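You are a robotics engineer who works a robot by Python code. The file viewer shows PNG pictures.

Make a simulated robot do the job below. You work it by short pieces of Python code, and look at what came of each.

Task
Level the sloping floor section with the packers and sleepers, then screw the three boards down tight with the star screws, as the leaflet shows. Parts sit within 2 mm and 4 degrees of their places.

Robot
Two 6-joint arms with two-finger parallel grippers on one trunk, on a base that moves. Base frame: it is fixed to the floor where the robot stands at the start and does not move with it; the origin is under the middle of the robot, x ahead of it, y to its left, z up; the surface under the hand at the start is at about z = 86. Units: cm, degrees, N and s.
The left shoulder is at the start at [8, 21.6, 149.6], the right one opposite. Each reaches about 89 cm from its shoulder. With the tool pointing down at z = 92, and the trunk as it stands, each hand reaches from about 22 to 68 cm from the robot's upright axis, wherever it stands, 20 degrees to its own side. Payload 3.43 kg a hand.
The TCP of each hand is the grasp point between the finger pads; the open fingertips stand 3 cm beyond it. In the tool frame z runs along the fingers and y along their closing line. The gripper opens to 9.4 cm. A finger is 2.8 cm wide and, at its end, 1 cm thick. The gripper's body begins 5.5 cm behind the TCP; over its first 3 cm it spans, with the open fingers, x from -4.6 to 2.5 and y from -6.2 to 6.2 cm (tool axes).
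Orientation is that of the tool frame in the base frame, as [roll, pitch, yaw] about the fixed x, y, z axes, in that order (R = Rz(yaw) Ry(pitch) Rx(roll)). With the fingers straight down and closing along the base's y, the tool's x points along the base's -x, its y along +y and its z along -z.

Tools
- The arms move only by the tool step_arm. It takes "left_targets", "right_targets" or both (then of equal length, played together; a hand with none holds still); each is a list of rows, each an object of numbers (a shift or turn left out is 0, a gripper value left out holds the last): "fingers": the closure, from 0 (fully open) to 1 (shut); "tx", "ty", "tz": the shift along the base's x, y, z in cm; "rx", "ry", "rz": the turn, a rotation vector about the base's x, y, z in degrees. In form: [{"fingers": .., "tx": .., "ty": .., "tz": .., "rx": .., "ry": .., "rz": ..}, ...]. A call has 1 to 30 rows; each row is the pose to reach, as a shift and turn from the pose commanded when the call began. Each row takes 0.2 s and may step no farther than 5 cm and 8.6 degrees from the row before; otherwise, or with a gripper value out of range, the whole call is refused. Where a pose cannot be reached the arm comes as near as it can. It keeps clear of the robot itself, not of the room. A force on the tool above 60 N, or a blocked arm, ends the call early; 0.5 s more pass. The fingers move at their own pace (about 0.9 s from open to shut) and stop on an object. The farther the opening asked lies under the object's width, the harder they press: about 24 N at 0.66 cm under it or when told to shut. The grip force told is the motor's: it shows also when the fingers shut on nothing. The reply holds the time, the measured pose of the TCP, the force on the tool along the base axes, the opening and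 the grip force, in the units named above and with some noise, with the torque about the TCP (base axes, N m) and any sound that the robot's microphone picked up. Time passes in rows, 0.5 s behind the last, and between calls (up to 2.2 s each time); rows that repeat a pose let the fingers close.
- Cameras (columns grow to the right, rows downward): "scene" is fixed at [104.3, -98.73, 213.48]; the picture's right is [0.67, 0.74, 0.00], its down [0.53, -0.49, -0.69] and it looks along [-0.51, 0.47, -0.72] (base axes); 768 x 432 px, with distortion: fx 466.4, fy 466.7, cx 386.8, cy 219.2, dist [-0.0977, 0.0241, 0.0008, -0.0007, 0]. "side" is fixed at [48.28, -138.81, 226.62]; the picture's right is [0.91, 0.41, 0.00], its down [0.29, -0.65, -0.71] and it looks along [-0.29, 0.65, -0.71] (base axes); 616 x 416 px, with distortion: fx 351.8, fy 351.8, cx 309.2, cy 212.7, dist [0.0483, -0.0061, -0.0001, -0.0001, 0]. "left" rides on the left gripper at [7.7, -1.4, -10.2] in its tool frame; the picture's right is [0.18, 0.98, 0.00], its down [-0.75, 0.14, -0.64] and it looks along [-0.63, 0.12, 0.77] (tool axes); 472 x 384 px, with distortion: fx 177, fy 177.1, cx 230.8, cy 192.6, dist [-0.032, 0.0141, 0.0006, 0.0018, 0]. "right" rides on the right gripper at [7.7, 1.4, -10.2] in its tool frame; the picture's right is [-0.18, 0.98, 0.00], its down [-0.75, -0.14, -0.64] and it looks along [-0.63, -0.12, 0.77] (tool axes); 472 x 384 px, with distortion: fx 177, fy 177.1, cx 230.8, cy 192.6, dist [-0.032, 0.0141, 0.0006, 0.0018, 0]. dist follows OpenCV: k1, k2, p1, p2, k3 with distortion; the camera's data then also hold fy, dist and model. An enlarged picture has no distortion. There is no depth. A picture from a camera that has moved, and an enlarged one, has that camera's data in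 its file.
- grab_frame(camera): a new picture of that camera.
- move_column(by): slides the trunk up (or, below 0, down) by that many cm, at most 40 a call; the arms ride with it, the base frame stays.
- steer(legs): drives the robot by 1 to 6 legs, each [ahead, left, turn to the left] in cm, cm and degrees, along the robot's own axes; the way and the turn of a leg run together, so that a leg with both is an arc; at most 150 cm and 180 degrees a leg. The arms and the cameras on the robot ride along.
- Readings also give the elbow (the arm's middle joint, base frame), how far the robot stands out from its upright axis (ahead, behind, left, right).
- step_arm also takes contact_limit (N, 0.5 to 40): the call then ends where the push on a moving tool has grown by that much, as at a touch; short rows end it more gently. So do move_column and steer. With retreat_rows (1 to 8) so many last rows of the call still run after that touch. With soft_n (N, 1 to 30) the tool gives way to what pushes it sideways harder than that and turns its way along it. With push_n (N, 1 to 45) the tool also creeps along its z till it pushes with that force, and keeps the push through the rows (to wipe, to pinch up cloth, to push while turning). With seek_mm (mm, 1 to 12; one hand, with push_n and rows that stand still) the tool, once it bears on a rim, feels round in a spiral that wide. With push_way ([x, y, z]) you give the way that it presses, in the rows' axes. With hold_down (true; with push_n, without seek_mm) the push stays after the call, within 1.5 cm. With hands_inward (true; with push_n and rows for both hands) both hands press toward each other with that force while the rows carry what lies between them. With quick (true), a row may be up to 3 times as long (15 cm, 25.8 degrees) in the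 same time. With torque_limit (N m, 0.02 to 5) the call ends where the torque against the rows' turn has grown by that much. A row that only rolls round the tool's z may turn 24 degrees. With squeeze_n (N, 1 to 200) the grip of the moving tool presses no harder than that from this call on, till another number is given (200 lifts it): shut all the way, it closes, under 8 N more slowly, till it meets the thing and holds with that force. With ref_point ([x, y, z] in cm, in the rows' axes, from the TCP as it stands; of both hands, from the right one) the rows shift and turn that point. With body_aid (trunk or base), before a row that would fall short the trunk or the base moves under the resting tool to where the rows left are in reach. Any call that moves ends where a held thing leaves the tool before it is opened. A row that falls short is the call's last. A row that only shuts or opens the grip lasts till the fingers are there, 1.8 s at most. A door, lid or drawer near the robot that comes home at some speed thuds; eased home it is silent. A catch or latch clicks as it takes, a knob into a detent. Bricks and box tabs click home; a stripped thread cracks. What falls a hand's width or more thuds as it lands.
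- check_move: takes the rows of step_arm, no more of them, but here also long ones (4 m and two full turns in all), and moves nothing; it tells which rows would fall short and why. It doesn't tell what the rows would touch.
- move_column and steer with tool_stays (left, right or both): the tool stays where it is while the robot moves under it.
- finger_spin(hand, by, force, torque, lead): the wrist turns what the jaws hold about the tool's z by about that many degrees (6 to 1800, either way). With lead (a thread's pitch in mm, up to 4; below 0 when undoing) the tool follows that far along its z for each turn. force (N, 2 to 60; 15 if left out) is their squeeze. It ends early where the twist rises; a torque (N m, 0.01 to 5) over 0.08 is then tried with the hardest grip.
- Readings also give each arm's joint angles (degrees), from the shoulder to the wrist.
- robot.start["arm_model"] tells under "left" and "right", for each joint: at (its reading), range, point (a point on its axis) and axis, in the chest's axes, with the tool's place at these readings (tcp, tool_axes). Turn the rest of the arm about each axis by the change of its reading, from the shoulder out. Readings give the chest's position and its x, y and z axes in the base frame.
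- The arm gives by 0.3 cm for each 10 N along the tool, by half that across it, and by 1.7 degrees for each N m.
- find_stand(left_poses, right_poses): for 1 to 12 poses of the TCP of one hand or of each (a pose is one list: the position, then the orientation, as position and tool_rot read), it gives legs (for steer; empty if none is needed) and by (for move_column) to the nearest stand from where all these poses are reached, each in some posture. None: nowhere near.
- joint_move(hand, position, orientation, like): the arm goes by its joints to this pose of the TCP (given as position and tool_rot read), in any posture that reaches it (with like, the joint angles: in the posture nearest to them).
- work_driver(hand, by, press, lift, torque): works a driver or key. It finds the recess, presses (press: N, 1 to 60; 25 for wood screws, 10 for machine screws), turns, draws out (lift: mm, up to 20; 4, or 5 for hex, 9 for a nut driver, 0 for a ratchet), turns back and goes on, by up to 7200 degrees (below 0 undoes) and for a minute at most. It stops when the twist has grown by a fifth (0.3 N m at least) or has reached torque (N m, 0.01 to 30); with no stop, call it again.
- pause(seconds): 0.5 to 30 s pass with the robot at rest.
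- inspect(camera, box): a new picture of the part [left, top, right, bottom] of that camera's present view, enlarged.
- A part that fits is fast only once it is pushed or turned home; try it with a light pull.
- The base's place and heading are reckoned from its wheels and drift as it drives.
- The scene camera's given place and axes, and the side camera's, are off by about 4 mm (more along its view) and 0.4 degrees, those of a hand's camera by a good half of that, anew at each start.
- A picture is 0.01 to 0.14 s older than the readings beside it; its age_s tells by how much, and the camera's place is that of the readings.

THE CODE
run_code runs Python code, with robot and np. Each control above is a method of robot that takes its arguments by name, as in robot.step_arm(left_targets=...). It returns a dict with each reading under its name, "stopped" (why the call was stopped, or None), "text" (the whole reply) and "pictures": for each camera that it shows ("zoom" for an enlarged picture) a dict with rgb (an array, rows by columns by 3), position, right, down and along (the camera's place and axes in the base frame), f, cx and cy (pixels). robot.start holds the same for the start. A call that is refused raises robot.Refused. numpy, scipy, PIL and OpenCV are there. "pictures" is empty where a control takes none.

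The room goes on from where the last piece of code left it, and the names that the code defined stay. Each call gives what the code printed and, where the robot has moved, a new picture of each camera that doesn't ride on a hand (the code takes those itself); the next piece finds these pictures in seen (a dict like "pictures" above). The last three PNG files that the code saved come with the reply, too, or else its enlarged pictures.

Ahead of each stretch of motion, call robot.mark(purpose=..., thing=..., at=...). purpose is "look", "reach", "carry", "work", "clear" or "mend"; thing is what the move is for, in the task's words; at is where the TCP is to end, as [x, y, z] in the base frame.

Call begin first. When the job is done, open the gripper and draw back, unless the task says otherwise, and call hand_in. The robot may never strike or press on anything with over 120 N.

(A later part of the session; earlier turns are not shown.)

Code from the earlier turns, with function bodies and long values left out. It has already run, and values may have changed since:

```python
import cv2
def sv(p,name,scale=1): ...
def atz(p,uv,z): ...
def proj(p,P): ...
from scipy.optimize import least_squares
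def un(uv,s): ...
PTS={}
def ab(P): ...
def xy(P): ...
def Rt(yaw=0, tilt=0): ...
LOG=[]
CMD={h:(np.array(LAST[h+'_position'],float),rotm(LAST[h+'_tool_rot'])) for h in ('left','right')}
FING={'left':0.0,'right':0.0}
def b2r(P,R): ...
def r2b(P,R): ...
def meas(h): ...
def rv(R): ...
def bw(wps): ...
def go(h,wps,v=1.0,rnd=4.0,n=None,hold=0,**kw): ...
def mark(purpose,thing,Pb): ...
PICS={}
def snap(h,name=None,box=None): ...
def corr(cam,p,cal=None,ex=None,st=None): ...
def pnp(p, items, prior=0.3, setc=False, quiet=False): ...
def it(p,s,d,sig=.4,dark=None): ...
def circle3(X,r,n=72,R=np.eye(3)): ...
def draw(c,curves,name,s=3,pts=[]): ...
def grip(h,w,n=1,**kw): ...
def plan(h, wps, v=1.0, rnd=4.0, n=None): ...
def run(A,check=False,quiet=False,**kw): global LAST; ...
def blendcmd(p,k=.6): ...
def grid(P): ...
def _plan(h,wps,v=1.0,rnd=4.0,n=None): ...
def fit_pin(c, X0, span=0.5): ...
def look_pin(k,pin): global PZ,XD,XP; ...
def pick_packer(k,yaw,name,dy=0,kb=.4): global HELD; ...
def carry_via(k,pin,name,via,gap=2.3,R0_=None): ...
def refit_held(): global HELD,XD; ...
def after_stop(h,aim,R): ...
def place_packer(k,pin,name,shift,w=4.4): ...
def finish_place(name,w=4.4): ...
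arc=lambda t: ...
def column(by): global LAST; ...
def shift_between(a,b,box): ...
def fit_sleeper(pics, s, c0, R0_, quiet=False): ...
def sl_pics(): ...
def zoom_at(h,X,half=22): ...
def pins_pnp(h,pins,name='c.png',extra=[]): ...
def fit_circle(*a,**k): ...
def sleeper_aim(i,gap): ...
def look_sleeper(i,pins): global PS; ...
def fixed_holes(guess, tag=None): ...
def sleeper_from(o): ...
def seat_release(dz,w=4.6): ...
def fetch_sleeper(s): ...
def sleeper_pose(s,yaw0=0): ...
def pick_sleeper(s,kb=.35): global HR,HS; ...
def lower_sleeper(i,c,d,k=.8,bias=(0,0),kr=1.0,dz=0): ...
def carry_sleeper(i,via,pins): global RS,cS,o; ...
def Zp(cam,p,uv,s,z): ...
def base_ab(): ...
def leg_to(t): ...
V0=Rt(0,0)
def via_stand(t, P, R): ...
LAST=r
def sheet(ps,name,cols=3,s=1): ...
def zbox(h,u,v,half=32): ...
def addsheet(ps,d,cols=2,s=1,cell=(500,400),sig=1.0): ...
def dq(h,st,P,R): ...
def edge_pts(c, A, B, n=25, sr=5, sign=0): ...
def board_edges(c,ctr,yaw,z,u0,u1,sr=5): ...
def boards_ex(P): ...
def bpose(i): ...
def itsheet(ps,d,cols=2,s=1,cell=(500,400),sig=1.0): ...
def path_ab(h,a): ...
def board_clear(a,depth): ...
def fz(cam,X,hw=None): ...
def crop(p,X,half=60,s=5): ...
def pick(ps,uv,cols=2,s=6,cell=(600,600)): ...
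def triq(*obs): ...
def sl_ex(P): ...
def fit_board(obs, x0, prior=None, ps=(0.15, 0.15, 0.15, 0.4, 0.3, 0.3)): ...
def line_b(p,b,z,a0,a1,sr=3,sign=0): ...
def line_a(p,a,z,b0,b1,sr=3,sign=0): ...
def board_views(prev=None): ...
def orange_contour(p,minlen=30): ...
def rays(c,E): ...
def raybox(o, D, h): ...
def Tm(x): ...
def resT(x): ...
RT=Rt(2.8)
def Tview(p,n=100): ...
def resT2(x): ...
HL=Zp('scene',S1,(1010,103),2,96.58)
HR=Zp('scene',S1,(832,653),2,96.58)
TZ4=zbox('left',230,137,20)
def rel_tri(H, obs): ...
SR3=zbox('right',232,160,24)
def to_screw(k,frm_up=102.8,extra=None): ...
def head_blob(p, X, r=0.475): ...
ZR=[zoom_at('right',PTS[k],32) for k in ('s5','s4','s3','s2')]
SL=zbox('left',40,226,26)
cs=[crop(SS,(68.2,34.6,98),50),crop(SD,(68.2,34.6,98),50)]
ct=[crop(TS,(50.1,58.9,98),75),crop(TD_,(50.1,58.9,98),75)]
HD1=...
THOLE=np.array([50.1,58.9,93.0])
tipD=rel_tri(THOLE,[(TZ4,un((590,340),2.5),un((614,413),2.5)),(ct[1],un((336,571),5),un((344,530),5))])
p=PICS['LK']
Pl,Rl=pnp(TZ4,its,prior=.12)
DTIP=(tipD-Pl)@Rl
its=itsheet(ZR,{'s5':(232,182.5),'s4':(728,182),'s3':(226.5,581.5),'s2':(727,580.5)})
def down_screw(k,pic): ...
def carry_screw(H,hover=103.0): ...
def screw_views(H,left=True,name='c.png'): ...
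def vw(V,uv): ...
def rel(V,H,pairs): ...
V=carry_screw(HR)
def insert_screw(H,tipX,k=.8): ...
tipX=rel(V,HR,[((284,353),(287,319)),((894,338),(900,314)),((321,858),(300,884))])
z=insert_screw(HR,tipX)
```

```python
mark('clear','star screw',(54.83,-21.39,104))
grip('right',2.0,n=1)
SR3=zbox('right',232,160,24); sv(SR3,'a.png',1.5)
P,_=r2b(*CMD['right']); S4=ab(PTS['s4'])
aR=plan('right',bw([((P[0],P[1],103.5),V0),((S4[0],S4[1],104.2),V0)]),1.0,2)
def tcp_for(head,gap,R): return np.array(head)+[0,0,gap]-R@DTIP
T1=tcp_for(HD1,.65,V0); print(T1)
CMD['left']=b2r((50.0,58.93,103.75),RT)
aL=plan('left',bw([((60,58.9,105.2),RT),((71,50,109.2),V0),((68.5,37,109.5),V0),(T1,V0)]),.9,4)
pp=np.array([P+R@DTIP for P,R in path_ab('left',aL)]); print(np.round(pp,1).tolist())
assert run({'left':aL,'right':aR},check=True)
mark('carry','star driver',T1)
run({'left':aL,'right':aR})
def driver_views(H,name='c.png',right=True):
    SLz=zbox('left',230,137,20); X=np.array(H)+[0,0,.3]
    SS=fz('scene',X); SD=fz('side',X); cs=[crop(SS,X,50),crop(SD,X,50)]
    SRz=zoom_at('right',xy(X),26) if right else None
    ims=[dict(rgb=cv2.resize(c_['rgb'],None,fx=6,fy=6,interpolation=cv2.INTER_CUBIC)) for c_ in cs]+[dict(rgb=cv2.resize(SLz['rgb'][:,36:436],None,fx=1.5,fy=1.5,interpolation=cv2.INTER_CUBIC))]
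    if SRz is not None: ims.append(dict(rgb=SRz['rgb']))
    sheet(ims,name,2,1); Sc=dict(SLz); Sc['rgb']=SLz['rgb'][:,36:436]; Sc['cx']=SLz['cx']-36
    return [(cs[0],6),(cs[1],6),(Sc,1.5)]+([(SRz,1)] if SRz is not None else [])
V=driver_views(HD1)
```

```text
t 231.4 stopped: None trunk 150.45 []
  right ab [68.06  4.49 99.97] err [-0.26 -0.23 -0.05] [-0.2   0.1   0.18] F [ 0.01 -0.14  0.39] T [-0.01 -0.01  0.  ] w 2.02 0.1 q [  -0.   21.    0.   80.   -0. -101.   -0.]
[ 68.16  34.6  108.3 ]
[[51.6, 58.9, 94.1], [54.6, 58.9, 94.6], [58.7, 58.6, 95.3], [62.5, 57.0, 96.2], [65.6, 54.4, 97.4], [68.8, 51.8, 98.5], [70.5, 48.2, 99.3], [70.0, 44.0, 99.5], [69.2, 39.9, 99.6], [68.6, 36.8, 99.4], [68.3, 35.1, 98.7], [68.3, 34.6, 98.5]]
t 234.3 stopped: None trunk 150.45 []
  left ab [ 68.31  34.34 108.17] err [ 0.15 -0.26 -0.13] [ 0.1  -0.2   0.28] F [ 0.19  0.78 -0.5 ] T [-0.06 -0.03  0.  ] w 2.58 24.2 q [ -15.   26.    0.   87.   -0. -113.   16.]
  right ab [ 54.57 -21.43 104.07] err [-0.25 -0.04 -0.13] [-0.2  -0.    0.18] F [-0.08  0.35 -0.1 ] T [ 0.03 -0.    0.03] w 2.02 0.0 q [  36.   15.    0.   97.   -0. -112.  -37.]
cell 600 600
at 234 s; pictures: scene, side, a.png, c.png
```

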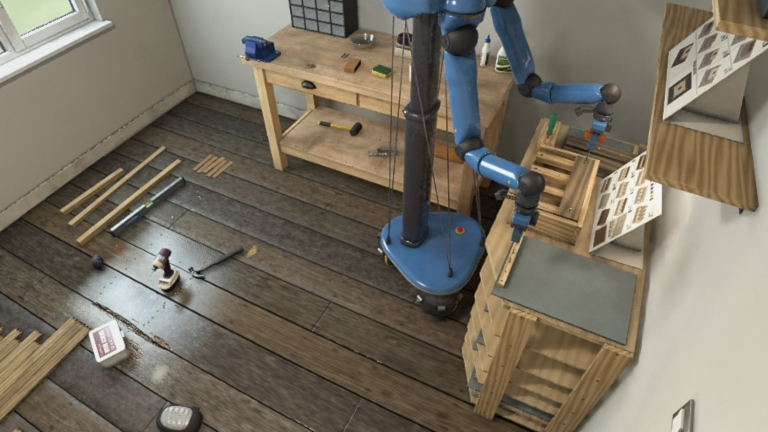

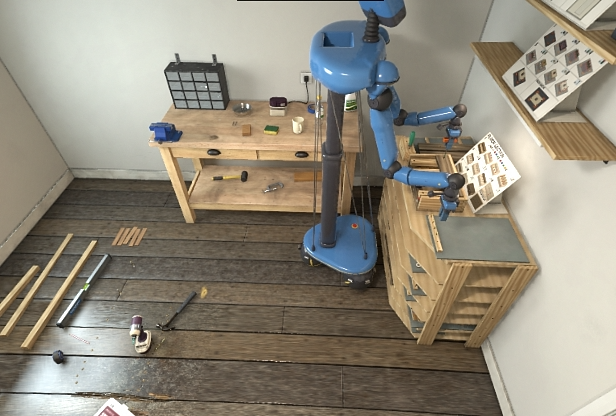

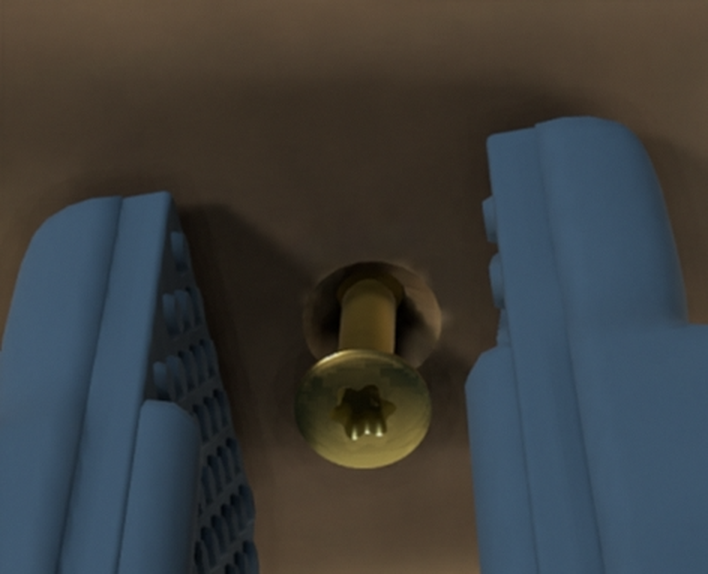

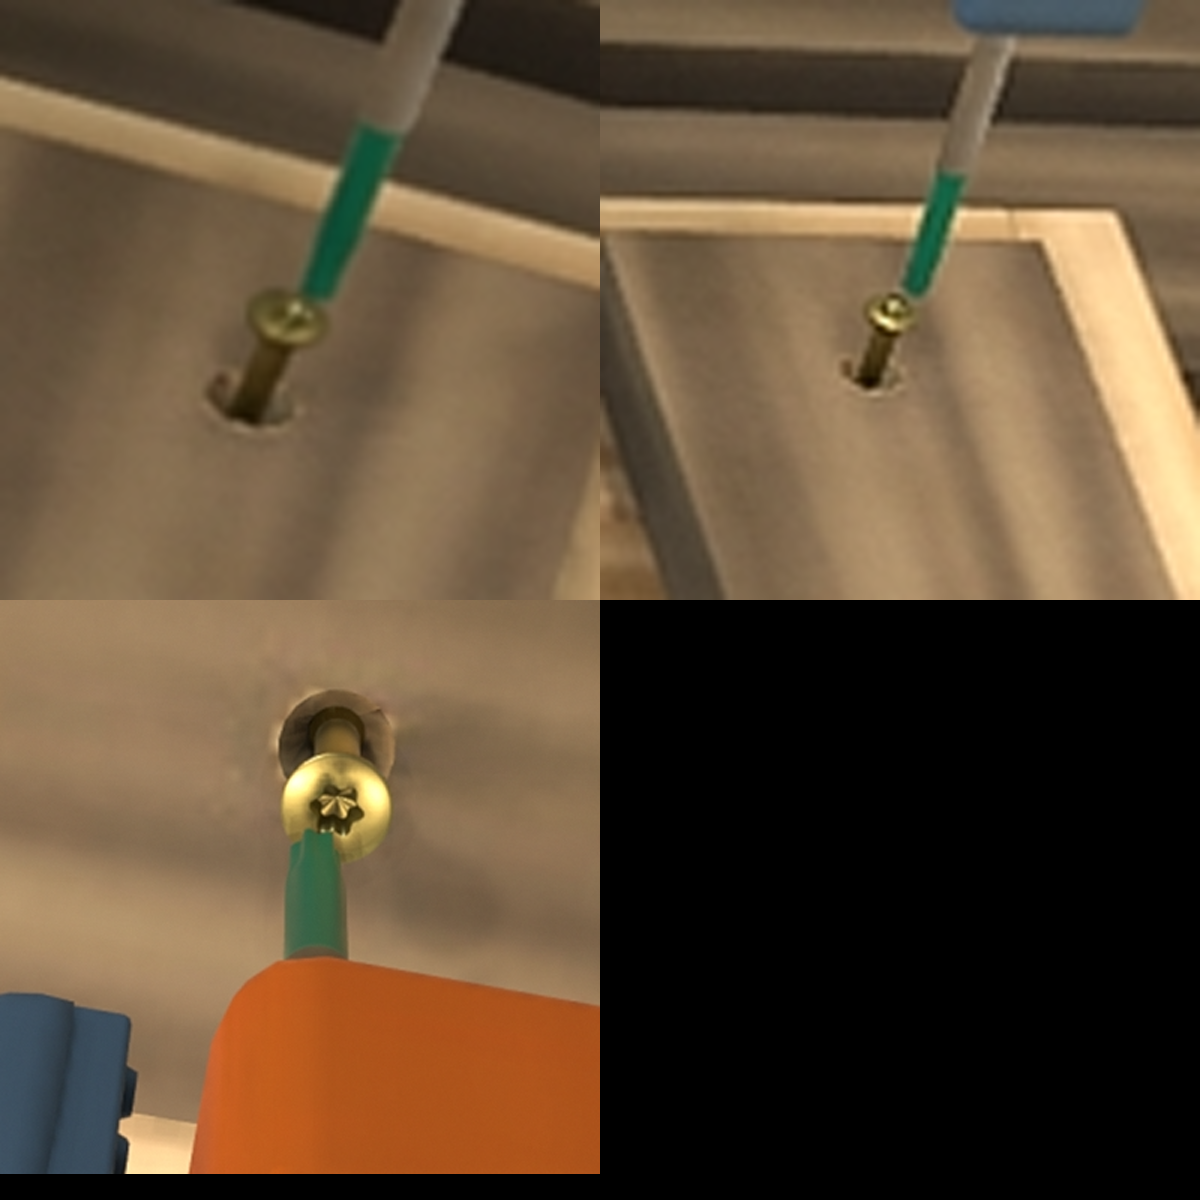

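```python
tipX=rel(V,HD1,[((287,317),(316,291)),((890,314),(913,292)),((337,808),(314.5,848))])
```

```text
scene hole seen at [68.17 34.68]; side hole seen at [68.19 34.63]; left hole seen at [68.26 34.47]; 
tip-hole [ 0.16 -0.17  0.56] res [-0.5  0.  -0.5  0.2 -0.   0.2]
at 234 s; pictures: none, as the robot has not moved
```

```python
P0,R0=r2b(*CMD['left'])
go('left',[(P0+[-.14,.14,0],R0)],n=1)
V=driver_views(HD1)
```

```text
t 234.8 stopped: None trunk 150.45 []
  left ab [ 68.09  34.52 108.17] err [ 0.07 -0.22 -0.13] [ 0.1  -0.2   0.28] F [-0.7  -0.16 -0.9 ] T [ 0.01 -0.   -0.03] w 2.58 24.7 q [ -15.   26.    0.   87.   -0. -113.   16.]
cell 600 600
at 235 s; pictures: scene, side, c.png
```

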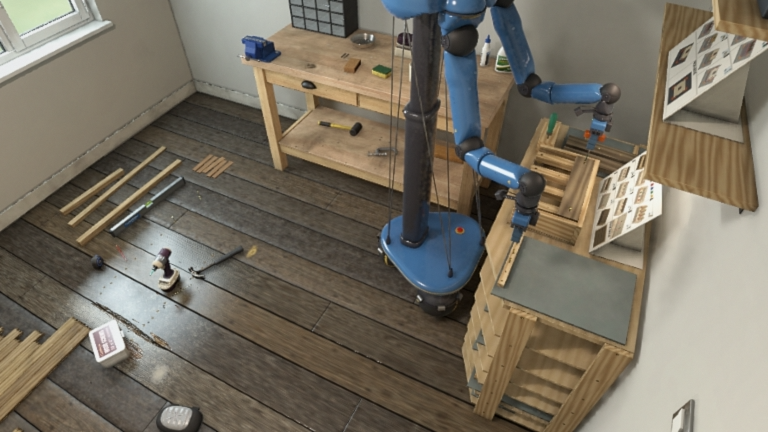

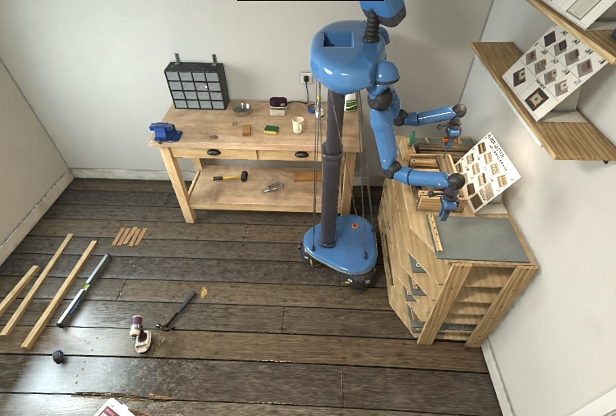

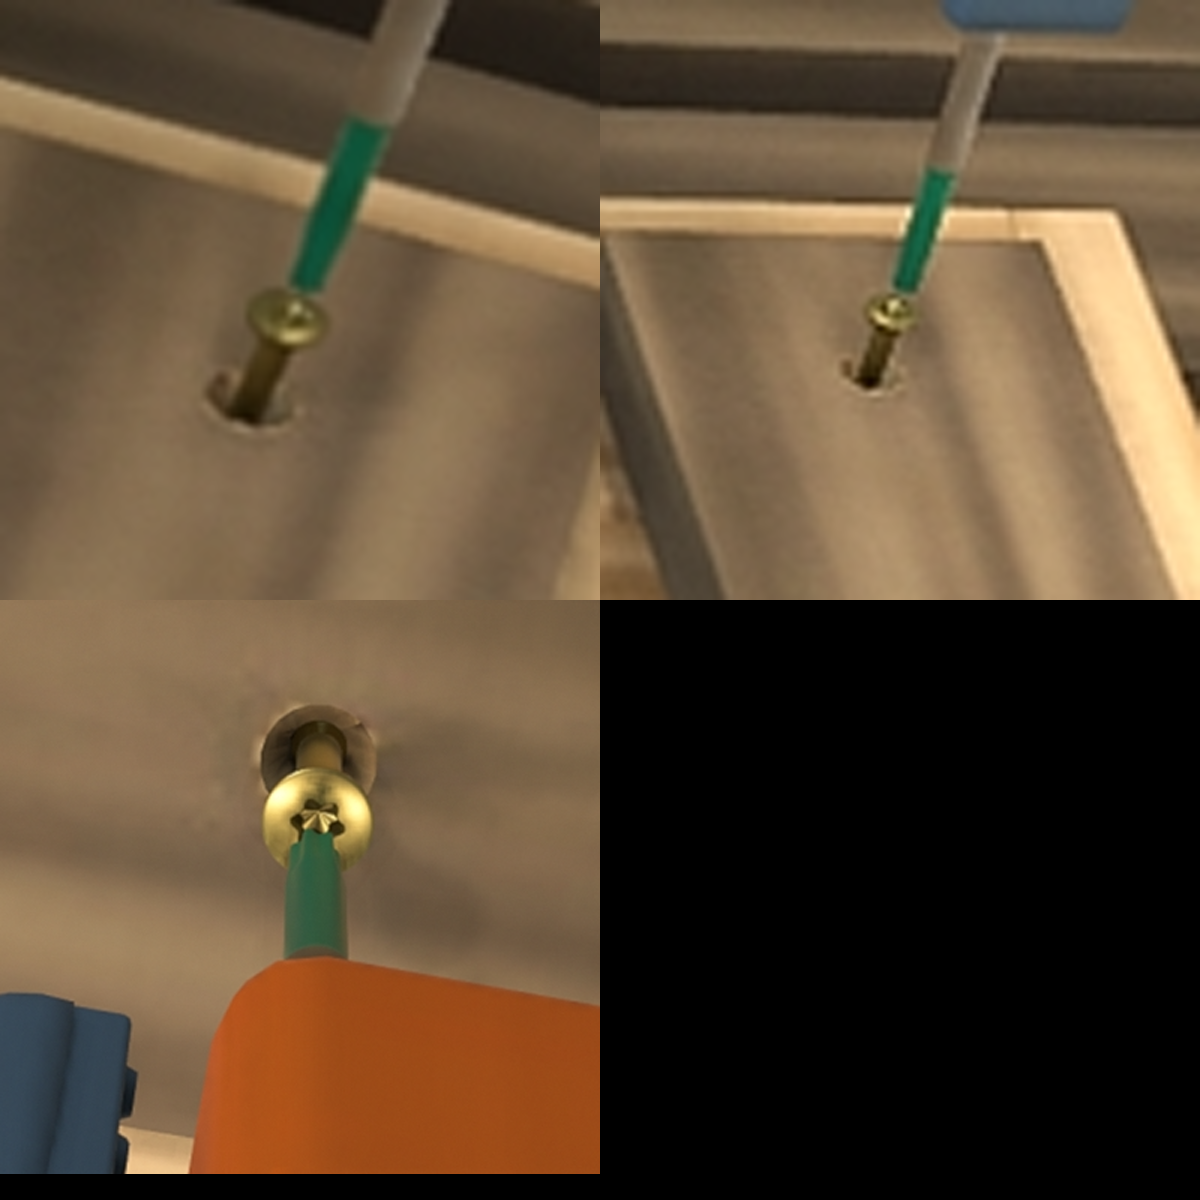

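```python
tipX=rel(V,HD1,[((287,317),(304,284)),((890,314),(902,287)),((318,823),(314.5,848))])
assert np.abs(tipX-HD1)[:2].max()<.12
mark('work','star screw',(68.1,34.6,106.3))
r=robot.work_driver(hand='left',by=3600,press=25,lift=4); LAST=r; LOG.append(r)
CMD['left']=meas('left'); print(r['text'])
V=driver_views(HL+[0,0,.3])
p=snap('left'); sv(p,'a.png',2)
```

```text
scene hole seen at [68.17 34.68]; side hole seen at [68.19 34.63]; left hole seen at [68.19 34.52]; 
tip-hole [ 0.01 -0.03  0.53] res [-0.4 -0.2 -0.5  0.4 -0.   0.1]
clock: 289.5
left_position: [51.13, 56.18, 106.41]
left_tool_rot: [179.6, 0.6, 48.5]
left_ft_force: [-0.7, -0.7, -0.7]
left_ft_torque: [0.0, -0.02, 0.02]
left_grip_width: 2.58
left_grip_force: 24.0
left_joint angles: [-15.1, 25.9, 0.0, 84.3, 0.7, -110.3, -136.8]
left_elbow: [20.45, 53.56, 119.08]
right_position: [58.48, -0.57, 104.11]
right_tool_rot: [-179.8, 0.0, -158.8]
right_ft_force: [-0.2, -0.9, 0.3]
right_ft_torque: [0.01, -0.02, -0.01]
right_grip_width: 2.02
right_grip_force: 0.1
right_joint angles: [36.2, 14.6, 0.0, 97.2, -0.1, -111.7, -36.8]
right_elbow: [28.77, 7.8, 116.29]
trunk travel left (down, up): [-83.6, 0.4]
robot x, y, heading: [1.18, 28.48, 20.7]
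stands out: [65.2, 40.8, 34.8, 52.7]
chest position: [1.48, 28.5, 150.45]
chest axes: [[0.9357, 0.3527, 0.0], [-0.3527, 0.9357, 0.0001], [0.0001, 0.0, 1.0]]
turned: 544.0
stopped: the work gives way under the push
cell 600 600
at 290 s; pictures: scene, side, c.png, a.png
```

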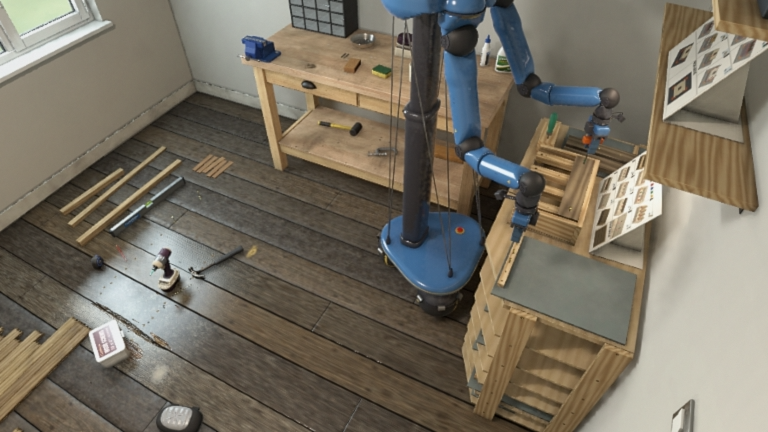

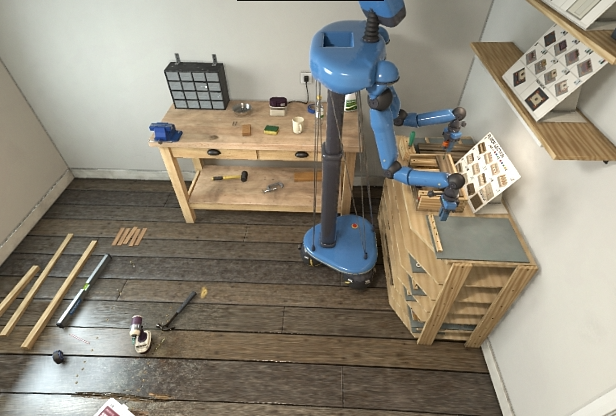

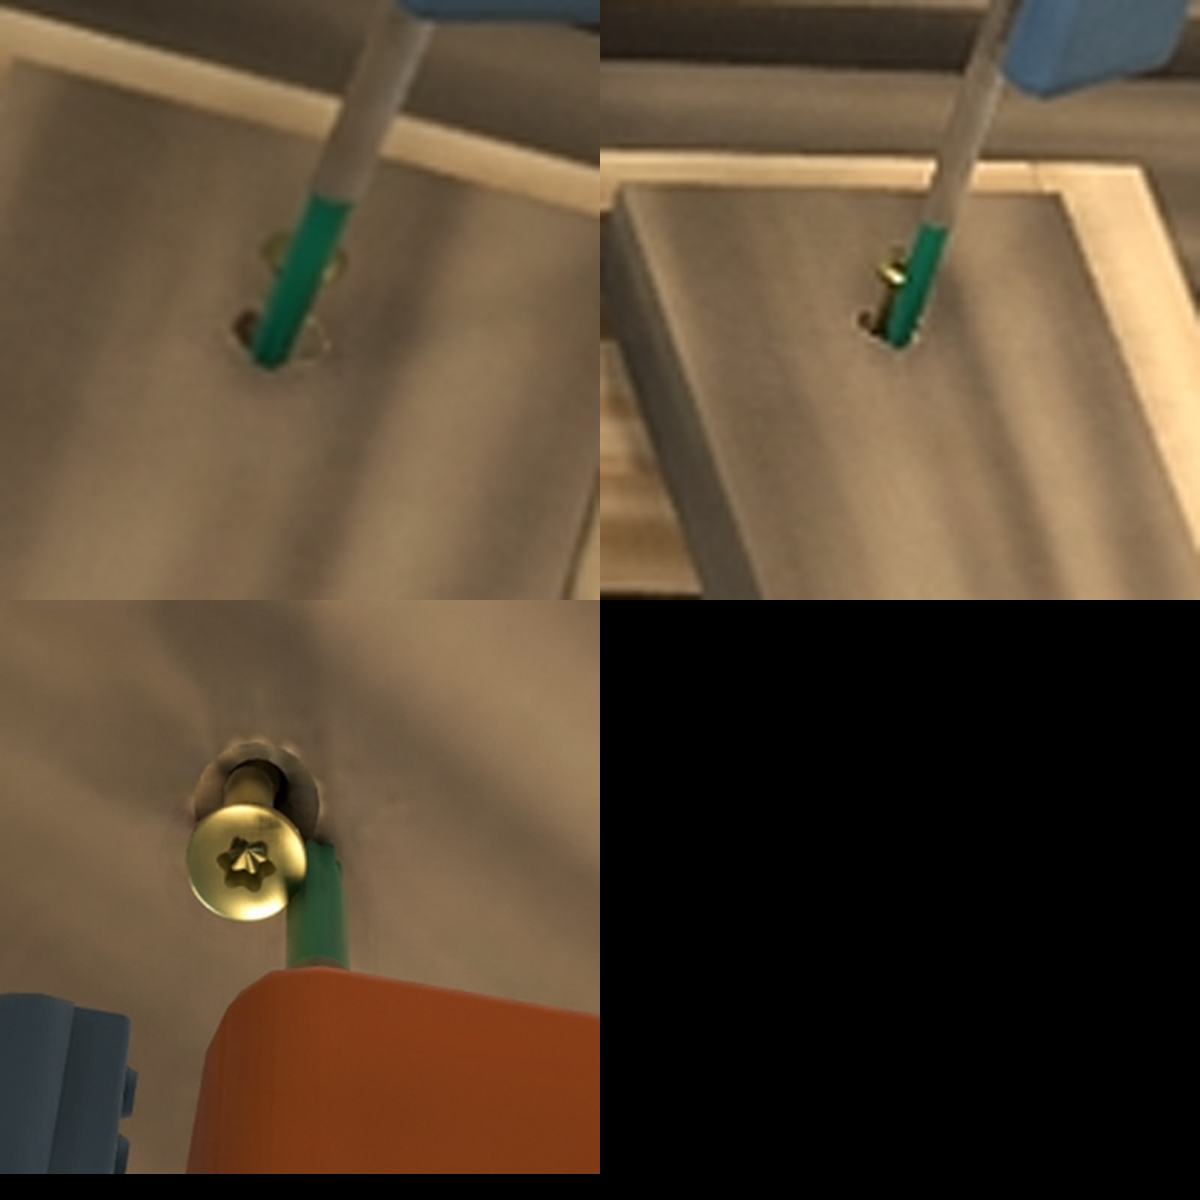

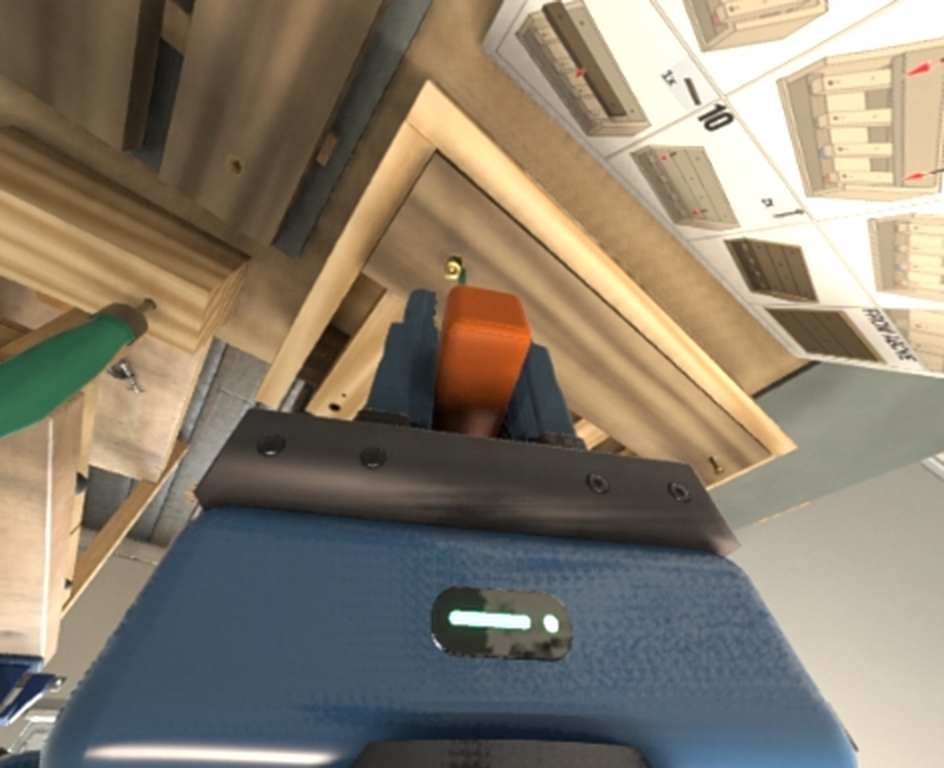

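```python
HD=rel(V,HL,[((281,337),(303,258)),((258,797),(246,862))])
tipX=rel(V,HL,[((281,337),(268,358)),((890,325),(897,342)),((258,797),(316,859))])
P,R=r2b(*meas('left')); print(P,R,(tipX-P)@R)
S1,D1=board_views()
print('R end',line_b(S1,.6,96.57,65,71),'L end',line_b(D1,38.65,96.58,65,69),'front edge',line_a(S1,64.35,96.57,1,12),line_a(S1,64.35,96.57,30,38))
sv(S1,'a.png',2); sv(V[2][0],'b.png',2.5)
print([k for k in r.keys()])
```

```text
scene hole seen at [68.11 34.7 ]; left hole seen at [68.05 34.55]; 
tip-hole [-0.11  0.02  1.14] res [-0.2 -0.2  0.  -0. ]
scene hole seen at [68.11 34.7 ]; side hole seen at [68.15 34.72]; left hole seen at [68.05 34.55]; 
tip-hole [-0.07 -0.65  0.13] res [-0.   0.  -0.2 -0.1  0.  -0. ]
[ 68.05  34.17 106.41] [[ 0.89  0.46 -0.01]
 [ 0.46 -0.89 -0.01]
 [-0.01  0.01 -1.  ]] [0.07 0.17 9.7 ]
R end (np.float64(0.692), np.float64(0.008), 25) L end (np.float64(38.787), np.float64(0.028), 25) front edge (np.float64(64.392), np.float64(0.017), 25) (np.float64(64.32), np.float64(0.019), 24)
['stopped', 'text', 'clock', 'left_position', 'left_tool_rot', 'left_ft_force', 'left_ft_torque', 'left_grip_width', 'left_grip_force', 'left_joint angles', 'left_elbow', 'right_position', 'right_tool_rot', 'right_ft_force', 'right_ft_torque', 'right_grip_width', 'right_grip_force', 'right_joint angles', 'right_elbow', 'trunk travel left (down, up)', 'robot x, y, heading', 'stands out', 'chest position', 'chest axes', 'turned', 'pictures']
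at 290 s; pictures: a.png, b.png
```

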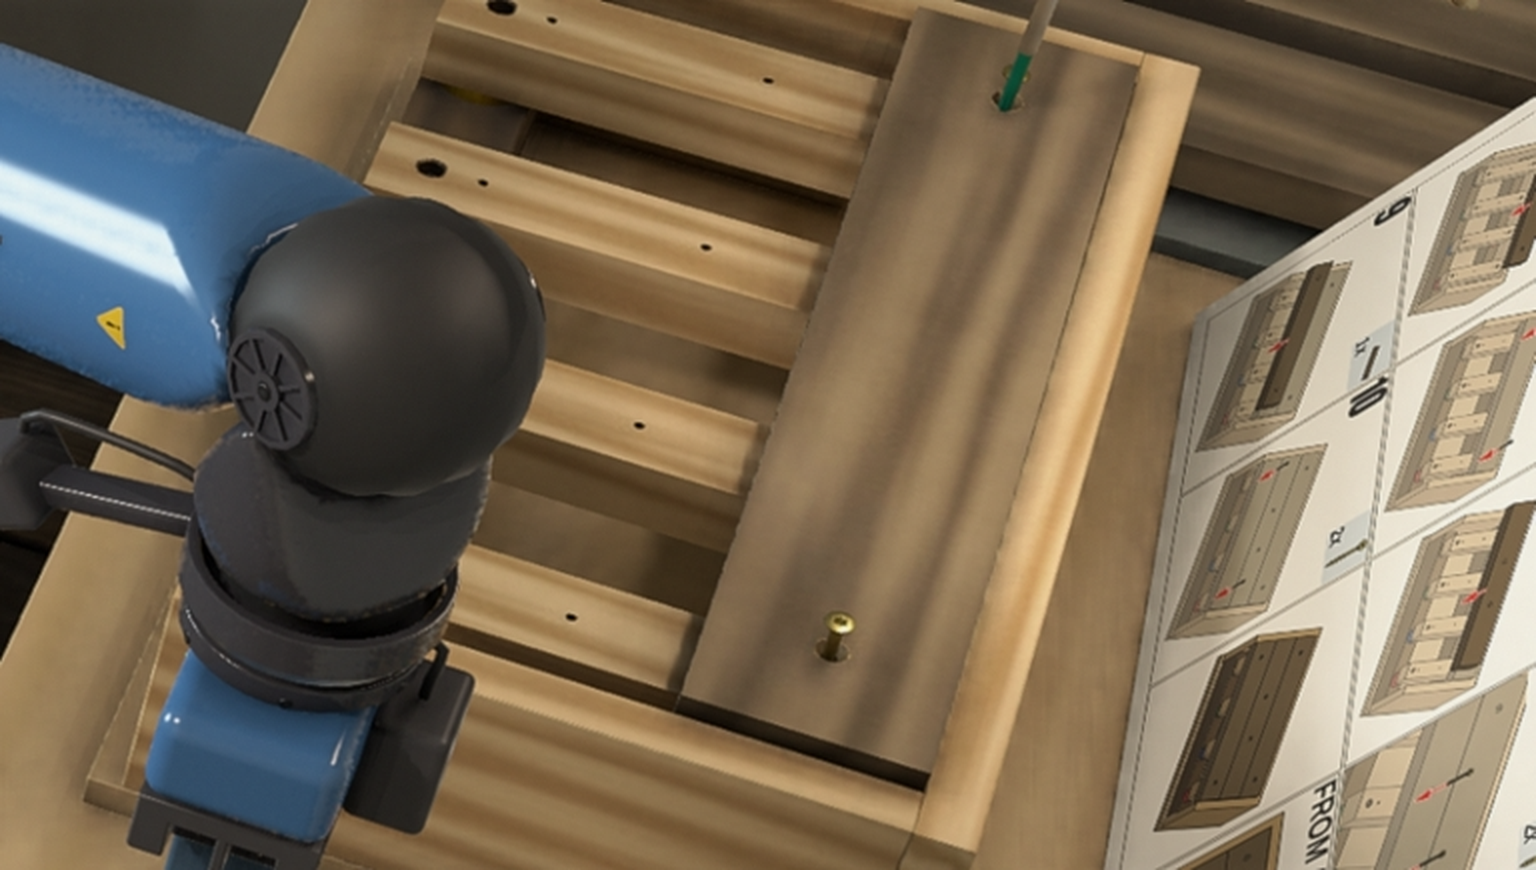

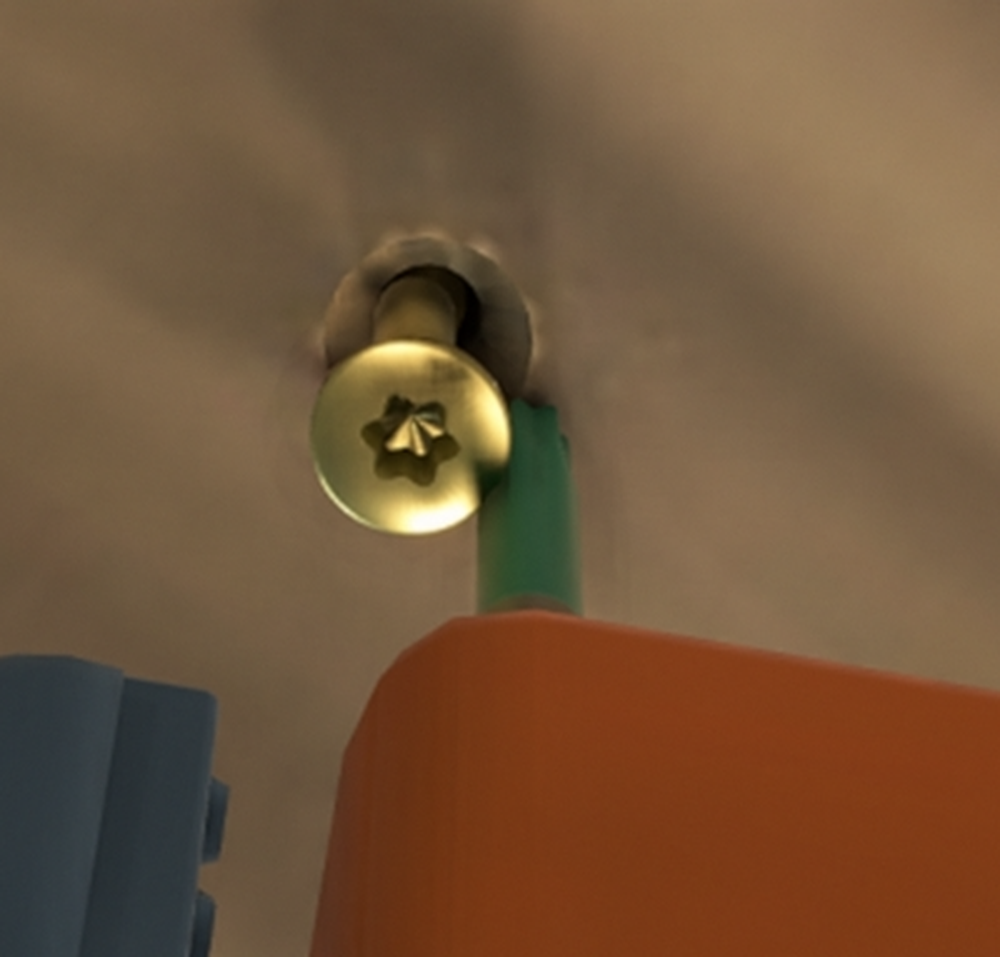

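```python
def rows_to(h,poses):
    P0,R0=CMD[h]; out=[]
    for P,R in poses:
        Pb,Rb=b2r(P,R); out.append(np.r_[Pb,rv(Rb@R0.T),FING[h]])
    return np.array(out)
def ramp(total,step=22,first=10):
    n=2
    while True:
        k=np.arange(n); w=np.minimum(1,np.minimum((k+1)*first/step,(n-k)*first/step))
        if w.sum()*step>=abs(total): return np.cumsum(w)/w.sum()*total
        n+=1
def yaw_of(R): return (np.degrees(np.arctan2(R[1,0],R[0,0]))%360)-180
DTIP=np.array([-.15,0,9.72])
P,R=r2b(*CMD['left']); y0=yaw_of(R); print(P,y0)
HEAD=np.array([68.02,34.64,97.72]); YS=146.0
up=P+[0,-.08,0]; zt=HEAD[2]+.5+DTIP[2]
poses=[(np.r_[up[:2],P[2]+.7],R),(np.r_[up[:2],zt],Rt(y0))]
T1=tcp_for(HEAD,.5,Rt(YS)); dy=ramp(YS-y0)
poses+=[(np.r_[up[:2],zt]+(T1-np.r_[up[:2],zt])*min(1,d/dy[-1]*1.5),Rt(y0+d)) for d in dy]
a=rows_to('left',poses); print(len(a),a[[1,2,8,-1],3:6])
mark('mend','star screw',T1)
try:
    run({'left':a})
except robot.Refused as e: print('refused',e)
V=driver_views(HEAD)
```

```text
[ 68.05  34.17 106.41] -152.5176953685384
17 [[  0.71  -0.1   -0.  ]
 [  0.72  -0.04   9.88]
 [  0.45   0.82 138.38]
 [  0.59  -0.47 -61.48]]
t 293.4 stopped: None trunk 150.45 []
  left ab [ 68.36  34.67 107.79] err [ 0.22  0.12 -0.15] [-0.39  0.14 -0.12] F [-0.76 -0.89  0.5 ] T [0.04 0.01 0.  ] w 2.58 24.3 q [ -15.   26.    0.   86.    0. -113.  161.]
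cell 600 600
at 293 s; pictures: scene, side, c.png
```

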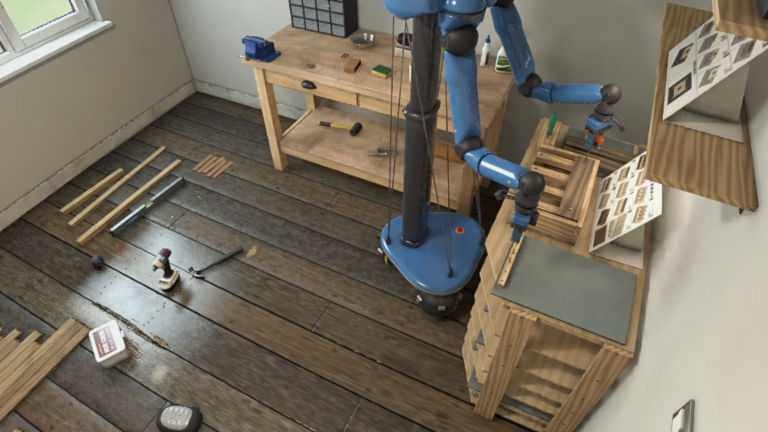

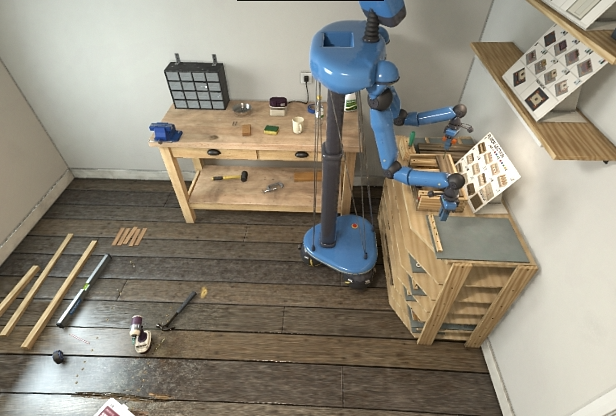

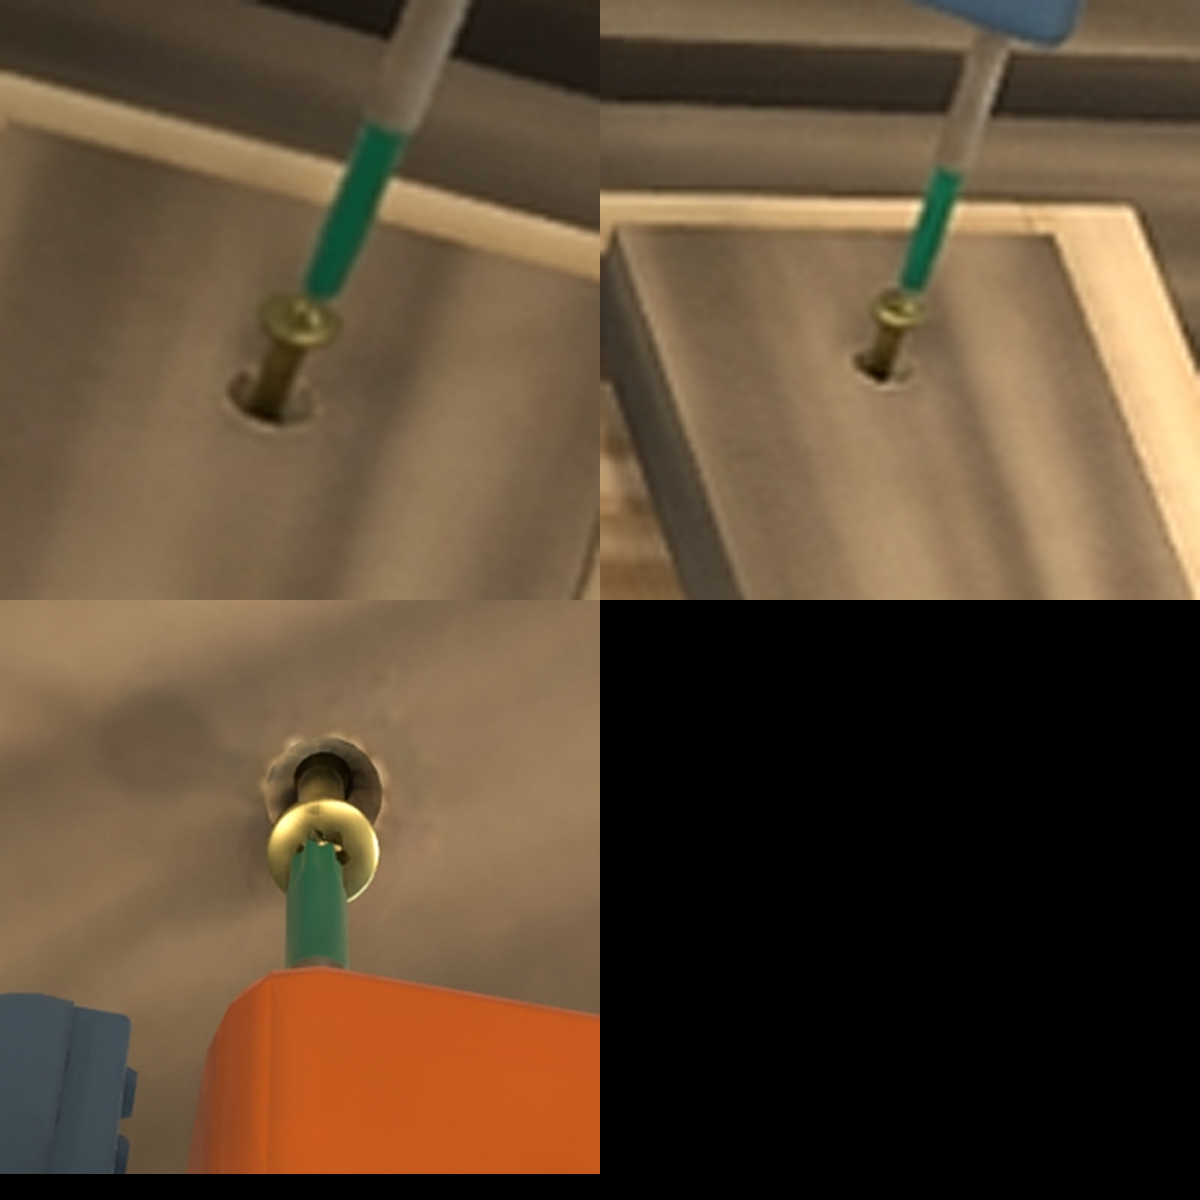

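```python
tipX=rel(V,HEAD,[((300,320),(319,293)),((898,310),(911,287)),((323,853),(315.5,858))])
from scipy.ndimage import map_coordinates
def find_head(p,X0,r=.475,free_z=True,name=None):
    # rim of a level screw head in a hand picture; X0 guess (ab)
    c=corr(p['cam'],p); f=cv2.GaussianBlur(p['rgb'].astype(np.float32),(0,0),.8); R_,G_,B_=f[...,0],f[...,1],f[...,2]
    gold=np.clip((G_/(R_+4)-.80)/.08,0,1)*np.clip((G_-B_)/(G_+10)/.2,0,1); green=G_>R_*1.02+3; orange=(R_>G_*1.65)
    green=cv2.dilate(green.astype(np.uint8),np.ones((7,7)))>0; bad=green|orange
    X=np.array(X0,float); best=None
    t=np.linspace(0,2*np.pi,60,endpoint=False); U=np.stack([np.cos(t),np.sin(t),0*t],1)
    def samp(im,Q): q=proj(c,Q); return map_coordinates(im,[q[:,1],q[:,0]],order=1,mode='nearest')
    badf=bad.astype(np.float32)
    for da in np.arange(-.6,.61,.04):
        for db in np.arange(-.6,.61,.04):
            C=xy(X+[da,db,0]); qi=C+U*(r-.05); qo=C+U*(r+.05); ok=(samp(badf,qi)<.1)&(samp(badf,qo)<.1)
            s=((samp(gold,qi)-samp(gold,qo))*ok).sum()
            if best is None or s>best[0]: best=(s,X+[da,db,0])
    X=best[1]; C=xy(X); E=[]; rr=np.arange(-.09,.091,.004)
    feat=(G_-B_)+(G_-.8*R_)*3
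    for u in U:
        Q=C+np.outer(r+rr,u)
        if samp(badf,Q).max()>.1: continue
        g=-np.gradient(samp(feat,Q)); j=g.argmax()
        if 2<j<len(rr)-3 and g[j]>1.0: w=np.clip(g[j-3:j+4]-g[j]/2,0,None); E.append(proj(c,C+u*(r+rr[j-3:j+4]@w/w.sum()))[0])
    E=np.array(E); Q=np.array([ab(atz(c,e,X[2])) for e in E])
    s=least_squares(lambda x:(np.linalg.norm(Q[:,:2]-x[:2],axis=1)-x[2])/.008,np.r_[X[:2],r],loss='cauchy')
    Xc=np.r_[s.x[:2],X[2]]; uv=proj(c,xy(Xc))[0]
    if name: draw(c,[(circle3(xy(Xc),s.x[2]),(255,0,0))],name,2,[(xy(Xc),(255,0,0))])
    return Xc,s.x[2],uv,len(E),round(best[0],1)
SLz=zbox('left',230,137,20)
print(find_head(SLz,HEAD,name='a.png'))
sv(SLz['rgb'][110:230,180:320],'b.png',8)
```

```text
scene hole seen at [68.06 34.73]; side hole seen at [68.1  34.78]; left hole seen at [68.09 34.6 ]; 
tip-hole [0.13 0.01 0.4 ] res [0.6 0.4 0.2 0.5 0.  0.2]
(array([68.08, 34.61, 97.72]), np.float64(0.46643303425041227), array([251.06, 169.54]), 44, np.float32(37.1))
at 293 s; pictures: a.png, b.png
```

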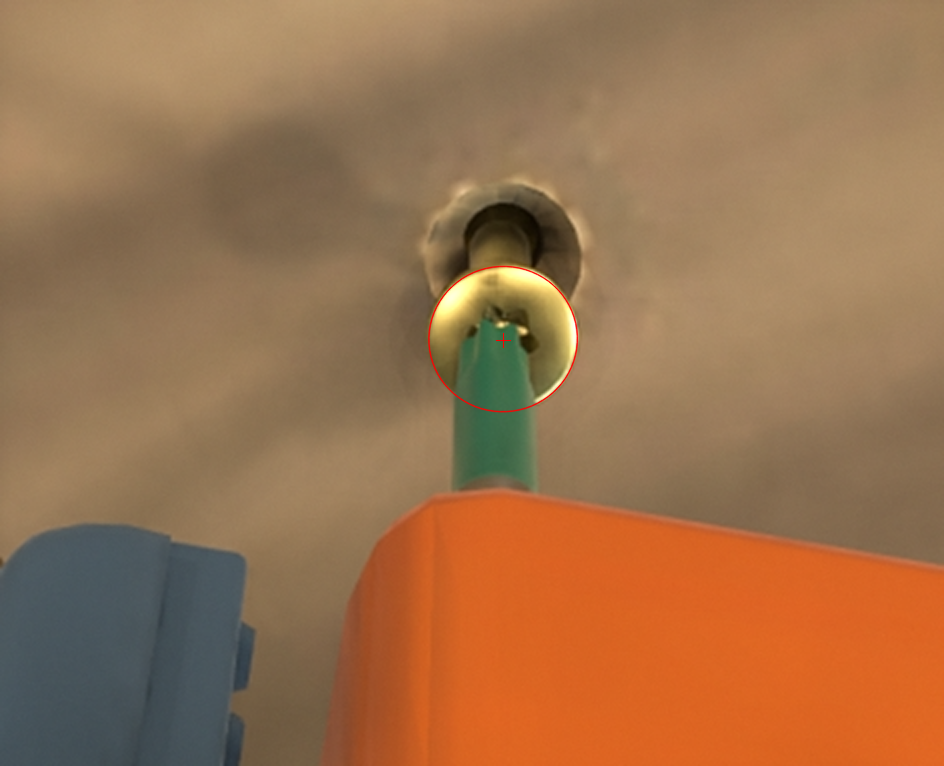

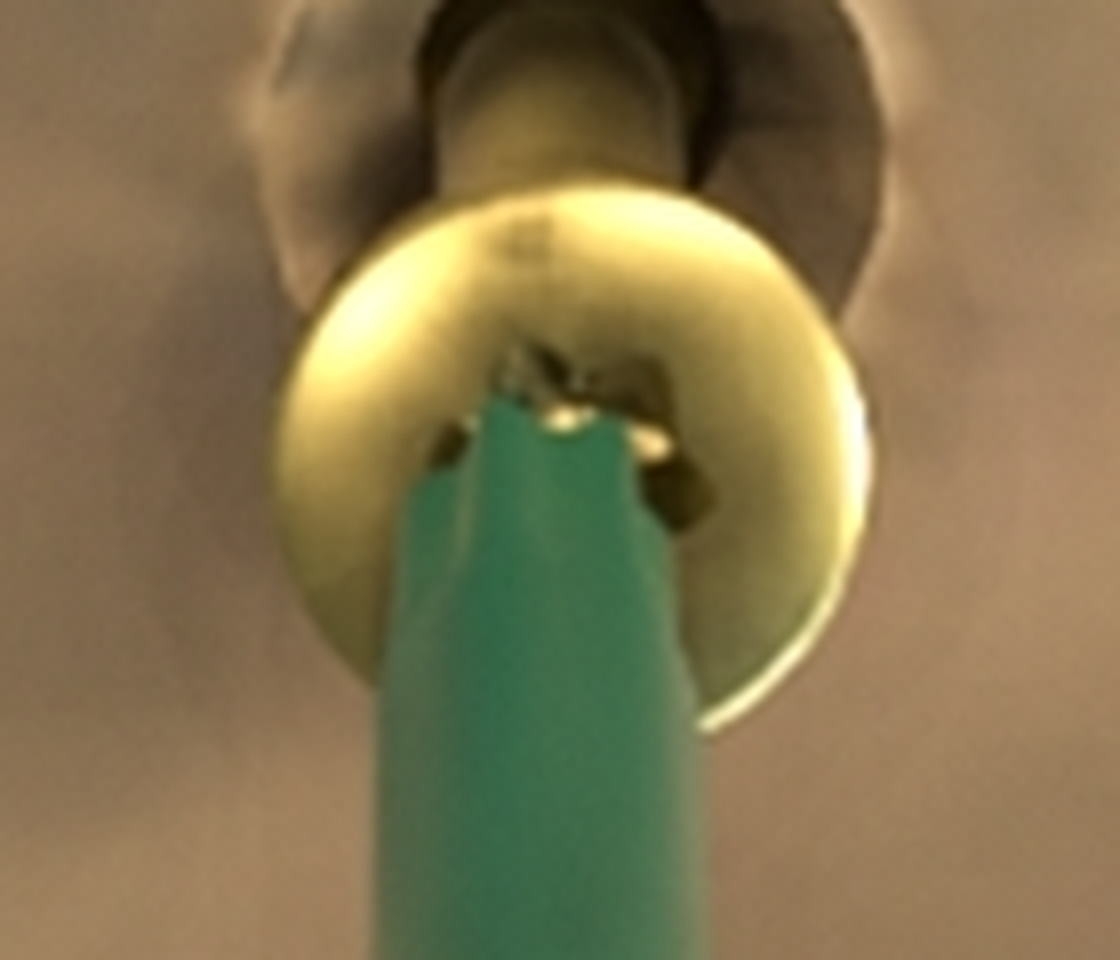

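```python
P0,R0=r2b(*CMD['left']); z_before=r2b(*meas('left'))[0][2]
aim=P0+[-.12,0,0]
go('left',[(aim+[0,0,-.15],R0),(aim+[0,0,-.95],R0)],rnd=.05,n=5,contact_limit=8)
if LAST['stopped']: after_stop('left',aim,R0)
print('went down',z_before-r2b(*meas('left'))[0][2])
V=driver_views(HEAD)
```

```text
t 294.5 stopped: None trunk 150.5 []
  left ab [ 68.15  34.59 107.14] err [0.12 0.04 0.15] [-0.3   0.09 -0.32] F [-0.29 -1.06  4.6 ] T [-0.06  0.01  0.02] w 2.58 24.4 q [ -15.   26.    0.   86.    0. -112.  161.]
went down 0.6500000000000057
cell 600 600
at 295 s; pictures: scene, side, c.png
```

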